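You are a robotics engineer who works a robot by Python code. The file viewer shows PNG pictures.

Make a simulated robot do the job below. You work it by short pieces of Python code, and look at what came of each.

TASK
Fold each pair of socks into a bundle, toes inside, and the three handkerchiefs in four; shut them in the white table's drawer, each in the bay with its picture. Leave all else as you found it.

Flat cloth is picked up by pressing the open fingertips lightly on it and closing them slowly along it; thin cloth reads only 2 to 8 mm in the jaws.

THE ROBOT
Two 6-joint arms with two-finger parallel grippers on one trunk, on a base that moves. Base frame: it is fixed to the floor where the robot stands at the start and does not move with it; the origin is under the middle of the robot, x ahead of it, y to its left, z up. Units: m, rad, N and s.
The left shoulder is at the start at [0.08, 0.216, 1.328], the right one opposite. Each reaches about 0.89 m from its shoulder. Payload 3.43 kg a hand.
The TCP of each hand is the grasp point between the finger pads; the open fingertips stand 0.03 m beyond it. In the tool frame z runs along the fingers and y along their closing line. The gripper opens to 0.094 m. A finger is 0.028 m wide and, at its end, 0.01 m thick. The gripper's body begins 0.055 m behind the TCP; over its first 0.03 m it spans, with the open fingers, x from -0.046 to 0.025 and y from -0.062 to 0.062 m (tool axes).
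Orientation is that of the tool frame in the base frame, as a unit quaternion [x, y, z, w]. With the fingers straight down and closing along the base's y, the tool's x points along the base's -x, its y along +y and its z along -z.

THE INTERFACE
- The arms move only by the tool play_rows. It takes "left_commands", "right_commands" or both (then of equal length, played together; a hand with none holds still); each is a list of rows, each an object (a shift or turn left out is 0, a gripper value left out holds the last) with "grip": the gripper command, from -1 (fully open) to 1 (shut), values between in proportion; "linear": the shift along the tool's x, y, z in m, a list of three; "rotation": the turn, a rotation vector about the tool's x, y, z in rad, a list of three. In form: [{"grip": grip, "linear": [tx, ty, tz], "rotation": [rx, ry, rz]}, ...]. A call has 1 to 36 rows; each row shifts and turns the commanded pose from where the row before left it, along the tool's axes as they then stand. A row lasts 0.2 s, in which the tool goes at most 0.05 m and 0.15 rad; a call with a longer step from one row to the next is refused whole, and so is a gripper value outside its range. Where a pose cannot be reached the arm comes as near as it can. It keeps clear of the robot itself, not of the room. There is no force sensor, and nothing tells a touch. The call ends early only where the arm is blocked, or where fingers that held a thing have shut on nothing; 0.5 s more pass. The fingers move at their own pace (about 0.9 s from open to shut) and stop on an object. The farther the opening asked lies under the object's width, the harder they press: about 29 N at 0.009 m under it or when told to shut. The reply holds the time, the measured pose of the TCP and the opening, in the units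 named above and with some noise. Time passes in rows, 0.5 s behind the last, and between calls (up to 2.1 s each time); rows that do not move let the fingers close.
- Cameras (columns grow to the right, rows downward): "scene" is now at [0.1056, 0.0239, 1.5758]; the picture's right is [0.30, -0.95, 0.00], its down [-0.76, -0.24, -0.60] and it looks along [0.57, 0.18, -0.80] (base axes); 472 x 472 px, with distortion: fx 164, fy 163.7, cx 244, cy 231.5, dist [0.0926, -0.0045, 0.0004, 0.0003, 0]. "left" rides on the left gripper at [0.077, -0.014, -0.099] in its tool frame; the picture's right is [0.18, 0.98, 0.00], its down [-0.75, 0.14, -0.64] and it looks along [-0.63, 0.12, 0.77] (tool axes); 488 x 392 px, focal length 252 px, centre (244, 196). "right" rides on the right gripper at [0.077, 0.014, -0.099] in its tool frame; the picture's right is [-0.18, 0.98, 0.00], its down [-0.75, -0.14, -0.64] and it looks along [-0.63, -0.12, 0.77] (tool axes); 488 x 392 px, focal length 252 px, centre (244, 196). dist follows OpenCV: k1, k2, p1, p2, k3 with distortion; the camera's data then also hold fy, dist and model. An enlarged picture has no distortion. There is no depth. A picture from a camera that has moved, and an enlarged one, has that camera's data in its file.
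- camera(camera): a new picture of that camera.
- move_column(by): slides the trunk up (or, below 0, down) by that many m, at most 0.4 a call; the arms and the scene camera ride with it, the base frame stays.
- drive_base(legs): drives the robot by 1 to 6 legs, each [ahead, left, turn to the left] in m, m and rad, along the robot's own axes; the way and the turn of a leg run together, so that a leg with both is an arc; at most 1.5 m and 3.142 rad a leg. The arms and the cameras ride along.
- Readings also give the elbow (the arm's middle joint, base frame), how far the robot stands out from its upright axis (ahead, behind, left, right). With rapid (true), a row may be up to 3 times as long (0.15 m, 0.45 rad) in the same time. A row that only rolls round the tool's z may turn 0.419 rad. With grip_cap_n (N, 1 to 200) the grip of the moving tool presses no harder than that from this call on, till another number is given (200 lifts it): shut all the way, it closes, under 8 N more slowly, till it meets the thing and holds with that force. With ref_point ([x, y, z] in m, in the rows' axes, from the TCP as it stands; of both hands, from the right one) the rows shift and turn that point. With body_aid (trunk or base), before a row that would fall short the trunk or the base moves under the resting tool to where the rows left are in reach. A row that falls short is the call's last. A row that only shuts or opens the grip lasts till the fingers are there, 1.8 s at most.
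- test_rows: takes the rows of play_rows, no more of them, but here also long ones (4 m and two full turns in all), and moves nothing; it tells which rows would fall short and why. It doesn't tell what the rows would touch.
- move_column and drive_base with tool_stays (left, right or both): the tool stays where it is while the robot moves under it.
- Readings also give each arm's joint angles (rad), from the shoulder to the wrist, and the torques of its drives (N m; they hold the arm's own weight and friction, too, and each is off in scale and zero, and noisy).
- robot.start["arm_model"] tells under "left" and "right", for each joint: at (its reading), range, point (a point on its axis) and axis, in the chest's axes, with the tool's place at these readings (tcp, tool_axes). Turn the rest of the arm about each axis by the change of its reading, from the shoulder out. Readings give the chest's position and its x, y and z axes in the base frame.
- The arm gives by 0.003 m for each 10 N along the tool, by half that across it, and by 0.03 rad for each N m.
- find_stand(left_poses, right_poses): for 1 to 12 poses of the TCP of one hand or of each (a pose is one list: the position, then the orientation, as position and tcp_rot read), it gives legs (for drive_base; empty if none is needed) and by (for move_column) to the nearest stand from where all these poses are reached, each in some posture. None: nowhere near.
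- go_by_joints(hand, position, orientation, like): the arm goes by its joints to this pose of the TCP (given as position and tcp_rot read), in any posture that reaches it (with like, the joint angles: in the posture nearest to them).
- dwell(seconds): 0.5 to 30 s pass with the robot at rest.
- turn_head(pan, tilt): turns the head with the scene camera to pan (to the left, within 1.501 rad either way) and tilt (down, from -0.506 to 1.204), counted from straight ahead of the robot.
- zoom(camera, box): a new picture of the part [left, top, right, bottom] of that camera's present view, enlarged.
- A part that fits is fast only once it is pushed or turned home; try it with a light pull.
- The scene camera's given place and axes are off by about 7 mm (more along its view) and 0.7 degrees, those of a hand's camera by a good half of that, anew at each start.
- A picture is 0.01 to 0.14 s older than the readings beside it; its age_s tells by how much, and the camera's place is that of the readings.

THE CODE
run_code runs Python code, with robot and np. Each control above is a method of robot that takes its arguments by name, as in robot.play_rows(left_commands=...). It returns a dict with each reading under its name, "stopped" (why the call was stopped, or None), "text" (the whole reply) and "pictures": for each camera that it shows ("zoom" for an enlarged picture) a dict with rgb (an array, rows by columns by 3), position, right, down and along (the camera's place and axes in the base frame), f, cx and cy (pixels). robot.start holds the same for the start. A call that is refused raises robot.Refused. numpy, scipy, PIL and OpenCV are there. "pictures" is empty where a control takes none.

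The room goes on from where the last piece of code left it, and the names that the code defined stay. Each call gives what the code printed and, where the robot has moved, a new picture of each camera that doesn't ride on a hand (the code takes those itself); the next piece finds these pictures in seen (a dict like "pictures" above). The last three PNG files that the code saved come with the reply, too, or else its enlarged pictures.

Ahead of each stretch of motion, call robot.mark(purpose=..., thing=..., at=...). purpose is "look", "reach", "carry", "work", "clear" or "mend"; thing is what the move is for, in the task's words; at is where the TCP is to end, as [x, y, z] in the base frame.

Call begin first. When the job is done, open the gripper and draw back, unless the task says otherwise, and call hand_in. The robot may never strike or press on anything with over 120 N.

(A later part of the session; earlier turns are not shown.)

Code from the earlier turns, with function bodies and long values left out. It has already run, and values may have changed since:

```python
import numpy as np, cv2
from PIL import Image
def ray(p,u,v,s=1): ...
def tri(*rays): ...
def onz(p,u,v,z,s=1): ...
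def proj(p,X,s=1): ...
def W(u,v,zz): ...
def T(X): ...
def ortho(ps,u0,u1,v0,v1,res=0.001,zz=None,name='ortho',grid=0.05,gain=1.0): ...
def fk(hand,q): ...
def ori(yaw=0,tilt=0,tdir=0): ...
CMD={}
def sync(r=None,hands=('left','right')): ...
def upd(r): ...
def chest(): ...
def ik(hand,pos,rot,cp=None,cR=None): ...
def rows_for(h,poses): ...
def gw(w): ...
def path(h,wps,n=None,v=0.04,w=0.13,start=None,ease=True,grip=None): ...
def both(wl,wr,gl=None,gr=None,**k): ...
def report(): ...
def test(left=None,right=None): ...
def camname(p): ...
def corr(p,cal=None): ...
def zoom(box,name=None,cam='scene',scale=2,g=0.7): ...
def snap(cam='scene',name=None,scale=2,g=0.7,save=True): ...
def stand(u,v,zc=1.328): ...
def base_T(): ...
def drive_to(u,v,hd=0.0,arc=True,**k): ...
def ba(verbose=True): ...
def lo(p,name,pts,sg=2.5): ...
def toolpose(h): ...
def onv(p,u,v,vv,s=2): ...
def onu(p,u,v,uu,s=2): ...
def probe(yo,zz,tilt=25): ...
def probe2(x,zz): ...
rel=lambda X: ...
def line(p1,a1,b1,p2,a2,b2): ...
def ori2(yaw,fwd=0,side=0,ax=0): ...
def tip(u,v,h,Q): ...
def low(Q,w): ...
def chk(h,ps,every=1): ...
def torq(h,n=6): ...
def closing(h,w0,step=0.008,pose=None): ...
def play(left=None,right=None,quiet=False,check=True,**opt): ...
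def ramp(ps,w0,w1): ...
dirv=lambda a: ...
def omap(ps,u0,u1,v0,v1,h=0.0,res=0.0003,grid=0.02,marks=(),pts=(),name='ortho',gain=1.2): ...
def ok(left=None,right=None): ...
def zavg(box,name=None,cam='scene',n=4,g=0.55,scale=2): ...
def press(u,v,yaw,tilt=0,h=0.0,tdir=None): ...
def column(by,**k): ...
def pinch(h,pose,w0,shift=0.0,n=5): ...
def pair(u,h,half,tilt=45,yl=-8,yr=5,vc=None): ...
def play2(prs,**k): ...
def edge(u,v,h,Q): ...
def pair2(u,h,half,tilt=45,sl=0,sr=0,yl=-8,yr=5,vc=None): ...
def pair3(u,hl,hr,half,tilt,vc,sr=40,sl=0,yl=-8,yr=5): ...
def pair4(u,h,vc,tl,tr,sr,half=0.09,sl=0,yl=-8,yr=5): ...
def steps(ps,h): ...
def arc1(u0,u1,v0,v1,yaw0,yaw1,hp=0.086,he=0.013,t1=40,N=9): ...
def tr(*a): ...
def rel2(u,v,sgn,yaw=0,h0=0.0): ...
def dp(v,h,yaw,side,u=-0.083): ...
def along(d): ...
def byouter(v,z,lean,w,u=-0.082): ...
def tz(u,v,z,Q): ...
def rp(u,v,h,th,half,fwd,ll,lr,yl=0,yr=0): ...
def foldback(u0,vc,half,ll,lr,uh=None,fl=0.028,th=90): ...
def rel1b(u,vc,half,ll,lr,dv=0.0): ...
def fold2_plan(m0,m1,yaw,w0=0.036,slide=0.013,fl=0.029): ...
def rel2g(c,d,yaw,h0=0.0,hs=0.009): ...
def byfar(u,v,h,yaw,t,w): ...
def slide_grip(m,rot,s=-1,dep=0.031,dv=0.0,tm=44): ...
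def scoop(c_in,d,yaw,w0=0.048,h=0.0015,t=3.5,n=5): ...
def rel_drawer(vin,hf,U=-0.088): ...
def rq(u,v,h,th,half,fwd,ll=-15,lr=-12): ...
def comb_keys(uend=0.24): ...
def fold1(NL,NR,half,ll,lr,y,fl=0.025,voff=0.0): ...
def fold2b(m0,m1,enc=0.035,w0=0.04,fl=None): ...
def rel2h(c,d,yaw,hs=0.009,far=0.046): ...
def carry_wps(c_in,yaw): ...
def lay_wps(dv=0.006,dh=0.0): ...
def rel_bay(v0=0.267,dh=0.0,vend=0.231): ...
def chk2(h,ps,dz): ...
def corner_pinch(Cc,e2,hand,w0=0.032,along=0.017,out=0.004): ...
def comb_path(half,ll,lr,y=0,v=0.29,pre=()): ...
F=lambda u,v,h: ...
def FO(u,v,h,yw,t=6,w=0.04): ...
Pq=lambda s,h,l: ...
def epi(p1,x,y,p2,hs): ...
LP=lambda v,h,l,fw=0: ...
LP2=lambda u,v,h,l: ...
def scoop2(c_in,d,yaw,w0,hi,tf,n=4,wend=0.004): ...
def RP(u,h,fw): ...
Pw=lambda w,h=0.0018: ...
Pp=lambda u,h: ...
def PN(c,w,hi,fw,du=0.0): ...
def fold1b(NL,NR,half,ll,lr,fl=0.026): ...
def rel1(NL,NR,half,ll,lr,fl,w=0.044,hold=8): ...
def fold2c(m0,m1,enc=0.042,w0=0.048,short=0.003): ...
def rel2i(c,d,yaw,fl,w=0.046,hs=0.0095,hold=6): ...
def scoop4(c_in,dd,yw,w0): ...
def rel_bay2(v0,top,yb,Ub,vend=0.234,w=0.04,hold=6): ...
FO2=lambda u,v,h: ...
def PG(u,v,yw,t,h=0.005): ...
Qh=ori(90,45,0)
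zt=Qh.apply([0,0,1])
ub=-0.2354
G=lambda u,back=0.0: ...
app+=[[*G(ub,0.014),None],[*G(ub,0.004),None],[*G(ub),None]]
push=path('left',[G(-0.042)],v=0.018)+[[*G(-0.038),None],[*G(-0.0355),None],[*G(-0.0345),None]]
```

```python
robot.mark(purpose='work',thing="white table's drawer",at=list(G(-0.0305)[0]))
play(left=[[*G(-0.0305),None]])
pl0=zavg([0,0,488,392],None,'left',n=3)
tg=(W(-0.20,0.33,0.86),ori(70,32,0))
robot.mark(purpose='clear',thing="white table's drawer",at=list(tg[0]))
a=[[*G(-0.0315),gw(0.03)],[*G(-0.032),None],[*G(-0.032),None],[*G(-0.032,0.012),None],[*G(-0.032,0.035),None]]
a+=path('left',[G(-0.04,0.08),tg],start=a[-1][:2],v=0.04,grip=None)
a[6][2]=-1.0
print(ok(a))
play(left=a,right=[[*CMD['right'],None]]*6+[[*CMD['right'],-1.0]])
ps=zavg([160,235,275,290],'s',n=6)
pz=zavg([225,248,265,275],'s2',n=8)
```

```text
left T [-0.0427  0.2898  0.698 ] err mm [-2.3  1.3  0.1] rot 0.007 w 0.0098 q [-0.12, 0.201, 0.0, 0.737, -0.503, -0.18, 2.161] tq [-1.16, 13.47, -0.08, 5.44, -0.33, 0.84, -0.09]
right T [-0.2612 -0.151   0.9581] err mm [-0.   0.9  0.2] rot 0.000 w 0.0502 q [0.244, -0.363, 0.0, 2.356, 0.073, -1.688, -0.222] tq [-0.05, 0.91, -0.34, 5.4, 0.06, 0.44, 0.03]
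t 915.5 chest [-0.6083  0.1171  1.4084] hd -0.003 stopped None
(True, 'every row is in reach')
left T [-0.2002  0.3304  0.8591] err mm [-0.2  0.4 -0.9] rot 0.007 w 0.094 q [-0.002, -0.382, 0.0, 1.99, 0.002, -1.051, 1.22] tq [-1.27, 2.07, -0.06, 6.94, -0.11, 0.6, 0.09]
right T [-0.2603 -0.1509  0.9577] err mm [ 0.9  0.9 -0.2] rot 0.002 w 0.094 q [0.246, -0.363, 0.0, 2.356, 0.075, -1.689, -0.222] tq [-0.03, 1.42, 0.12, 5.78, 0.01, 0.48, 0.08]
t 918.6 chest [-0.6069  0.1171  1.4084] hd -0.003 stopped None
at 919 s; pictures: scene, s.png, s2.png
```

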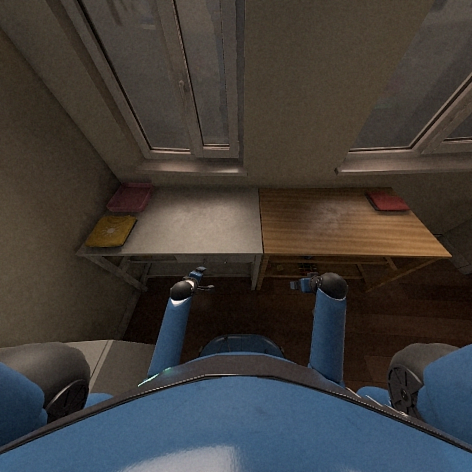

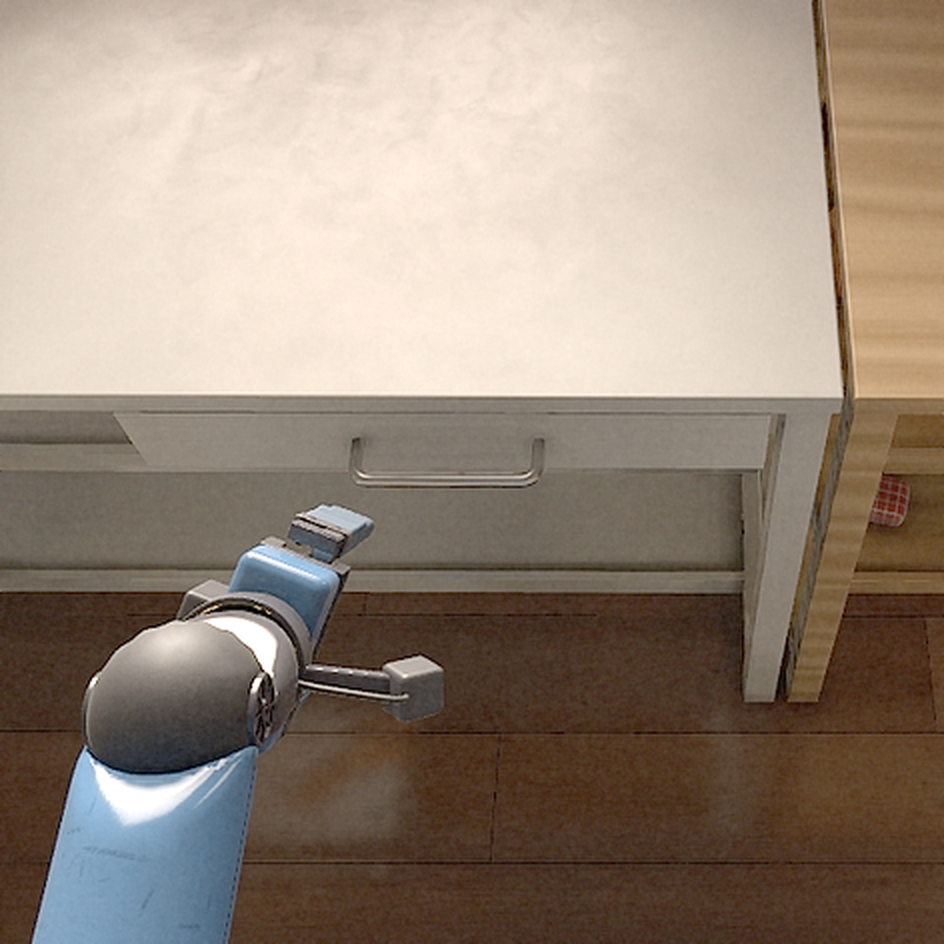

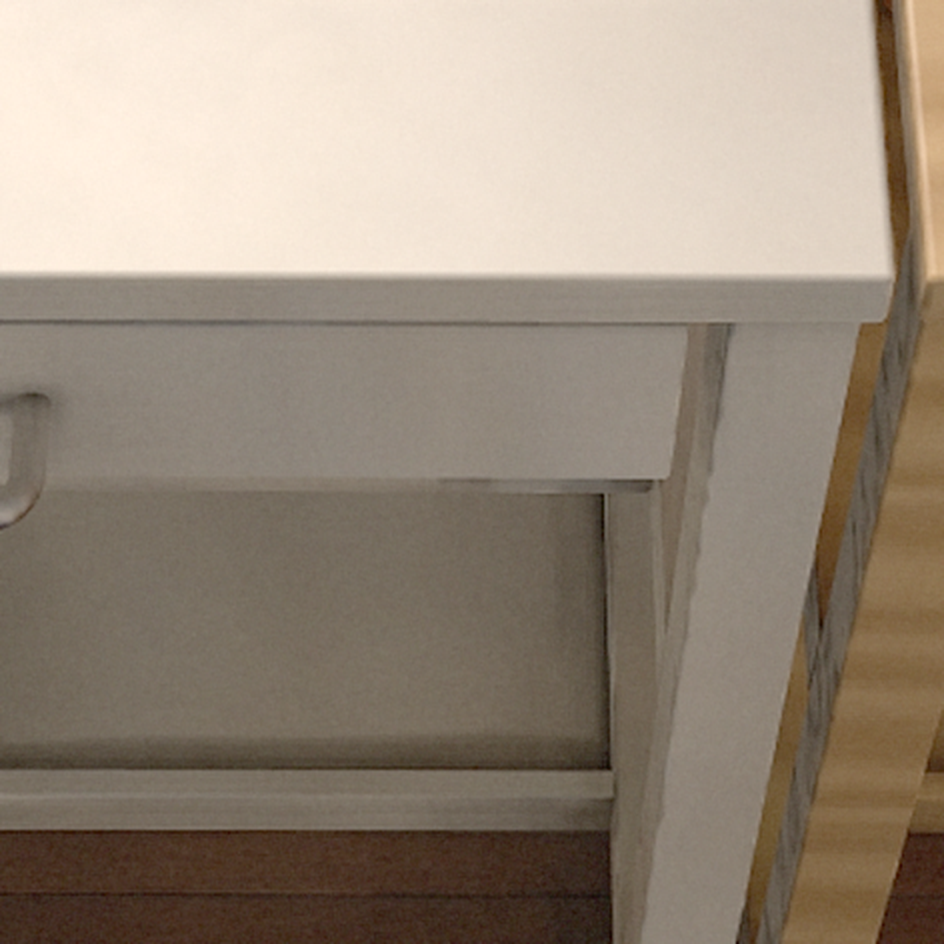

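```python
p0=robot.start['pictures']['scene']
im=(255*(p0['rgb']/255.)**0.6).astype(np.uint8); Image.fromarray(im).resize((944,944),Image.LANCZOS).save('start.png')
p1=snap('scene','now',g=0.6)
pz=zavg([60,165,260,310],'s2',n=4)
print('bar',T(onz(ps,447,479,0.688,2)).round(4))
```

```text
bar [-0.0336  0.287   0.688 ]
at 919 s; pictures: start.png, now.png, s2.png
```

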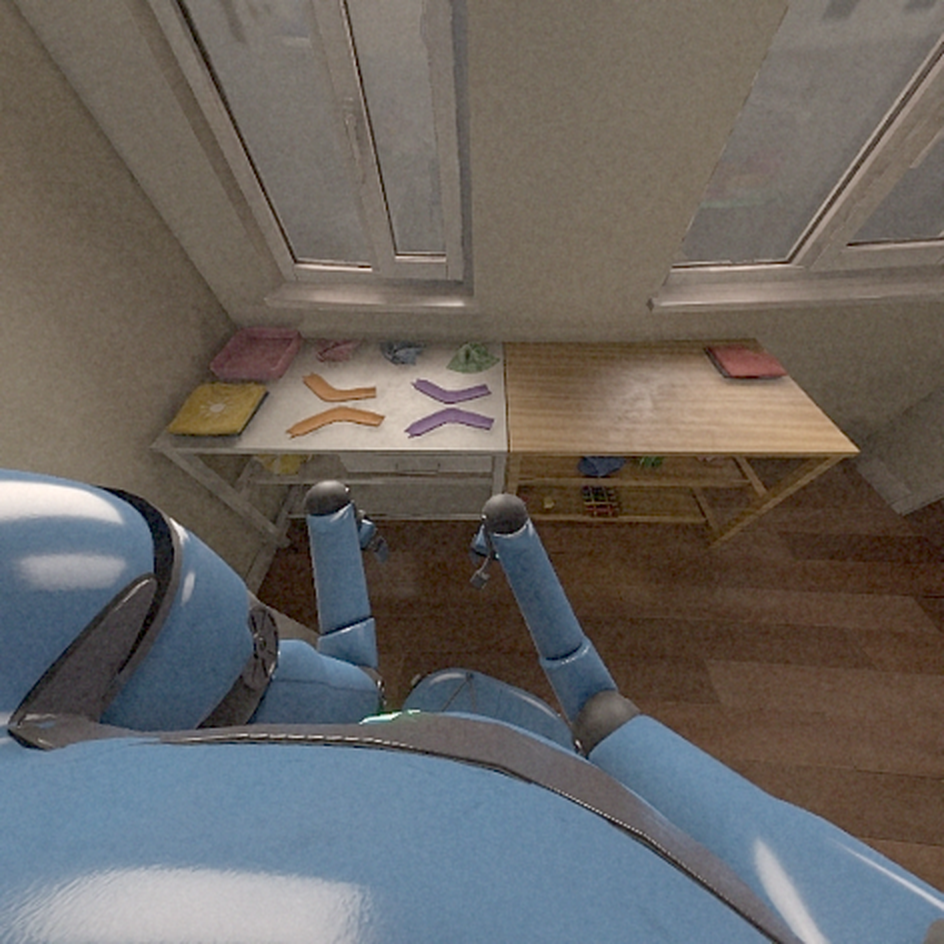

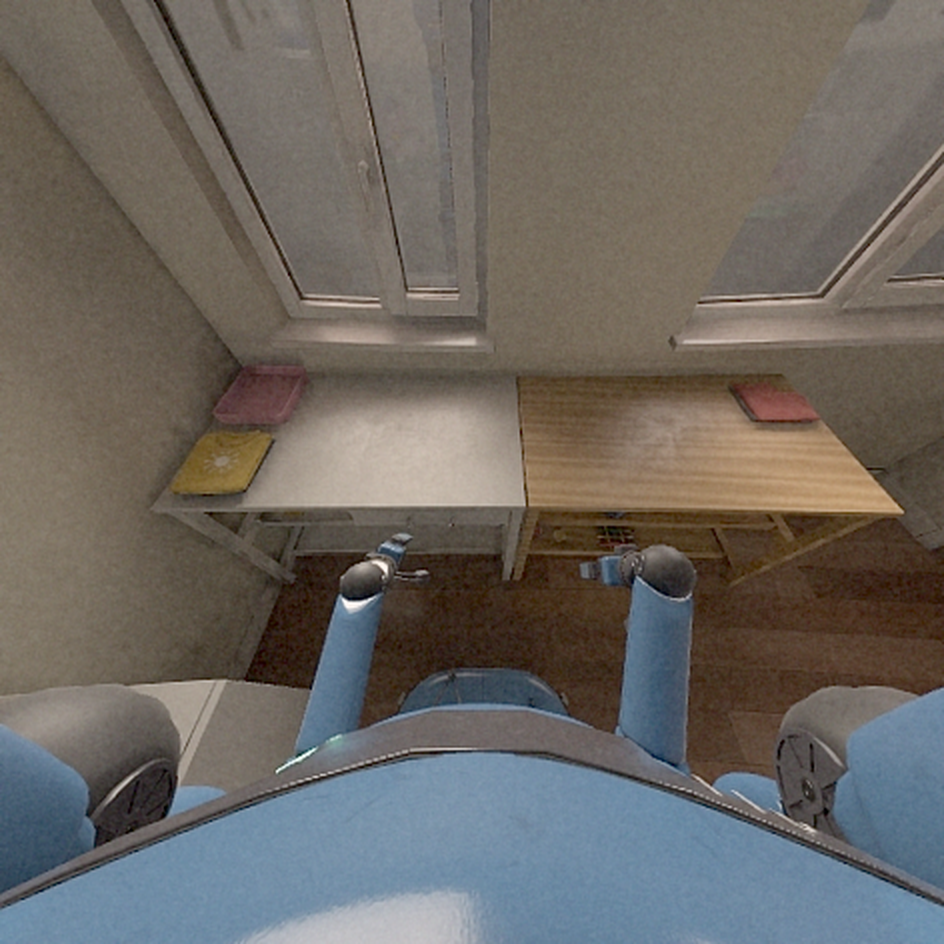

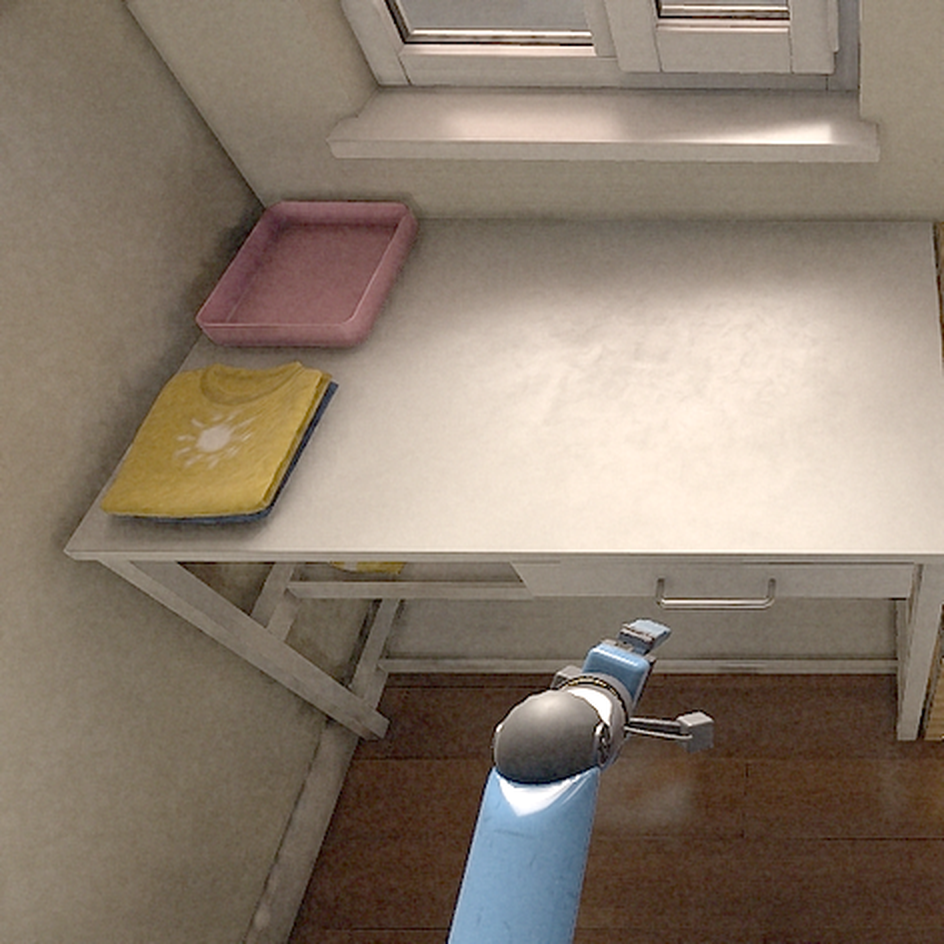

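Request:
hand_in()

```text
Handed in.
```

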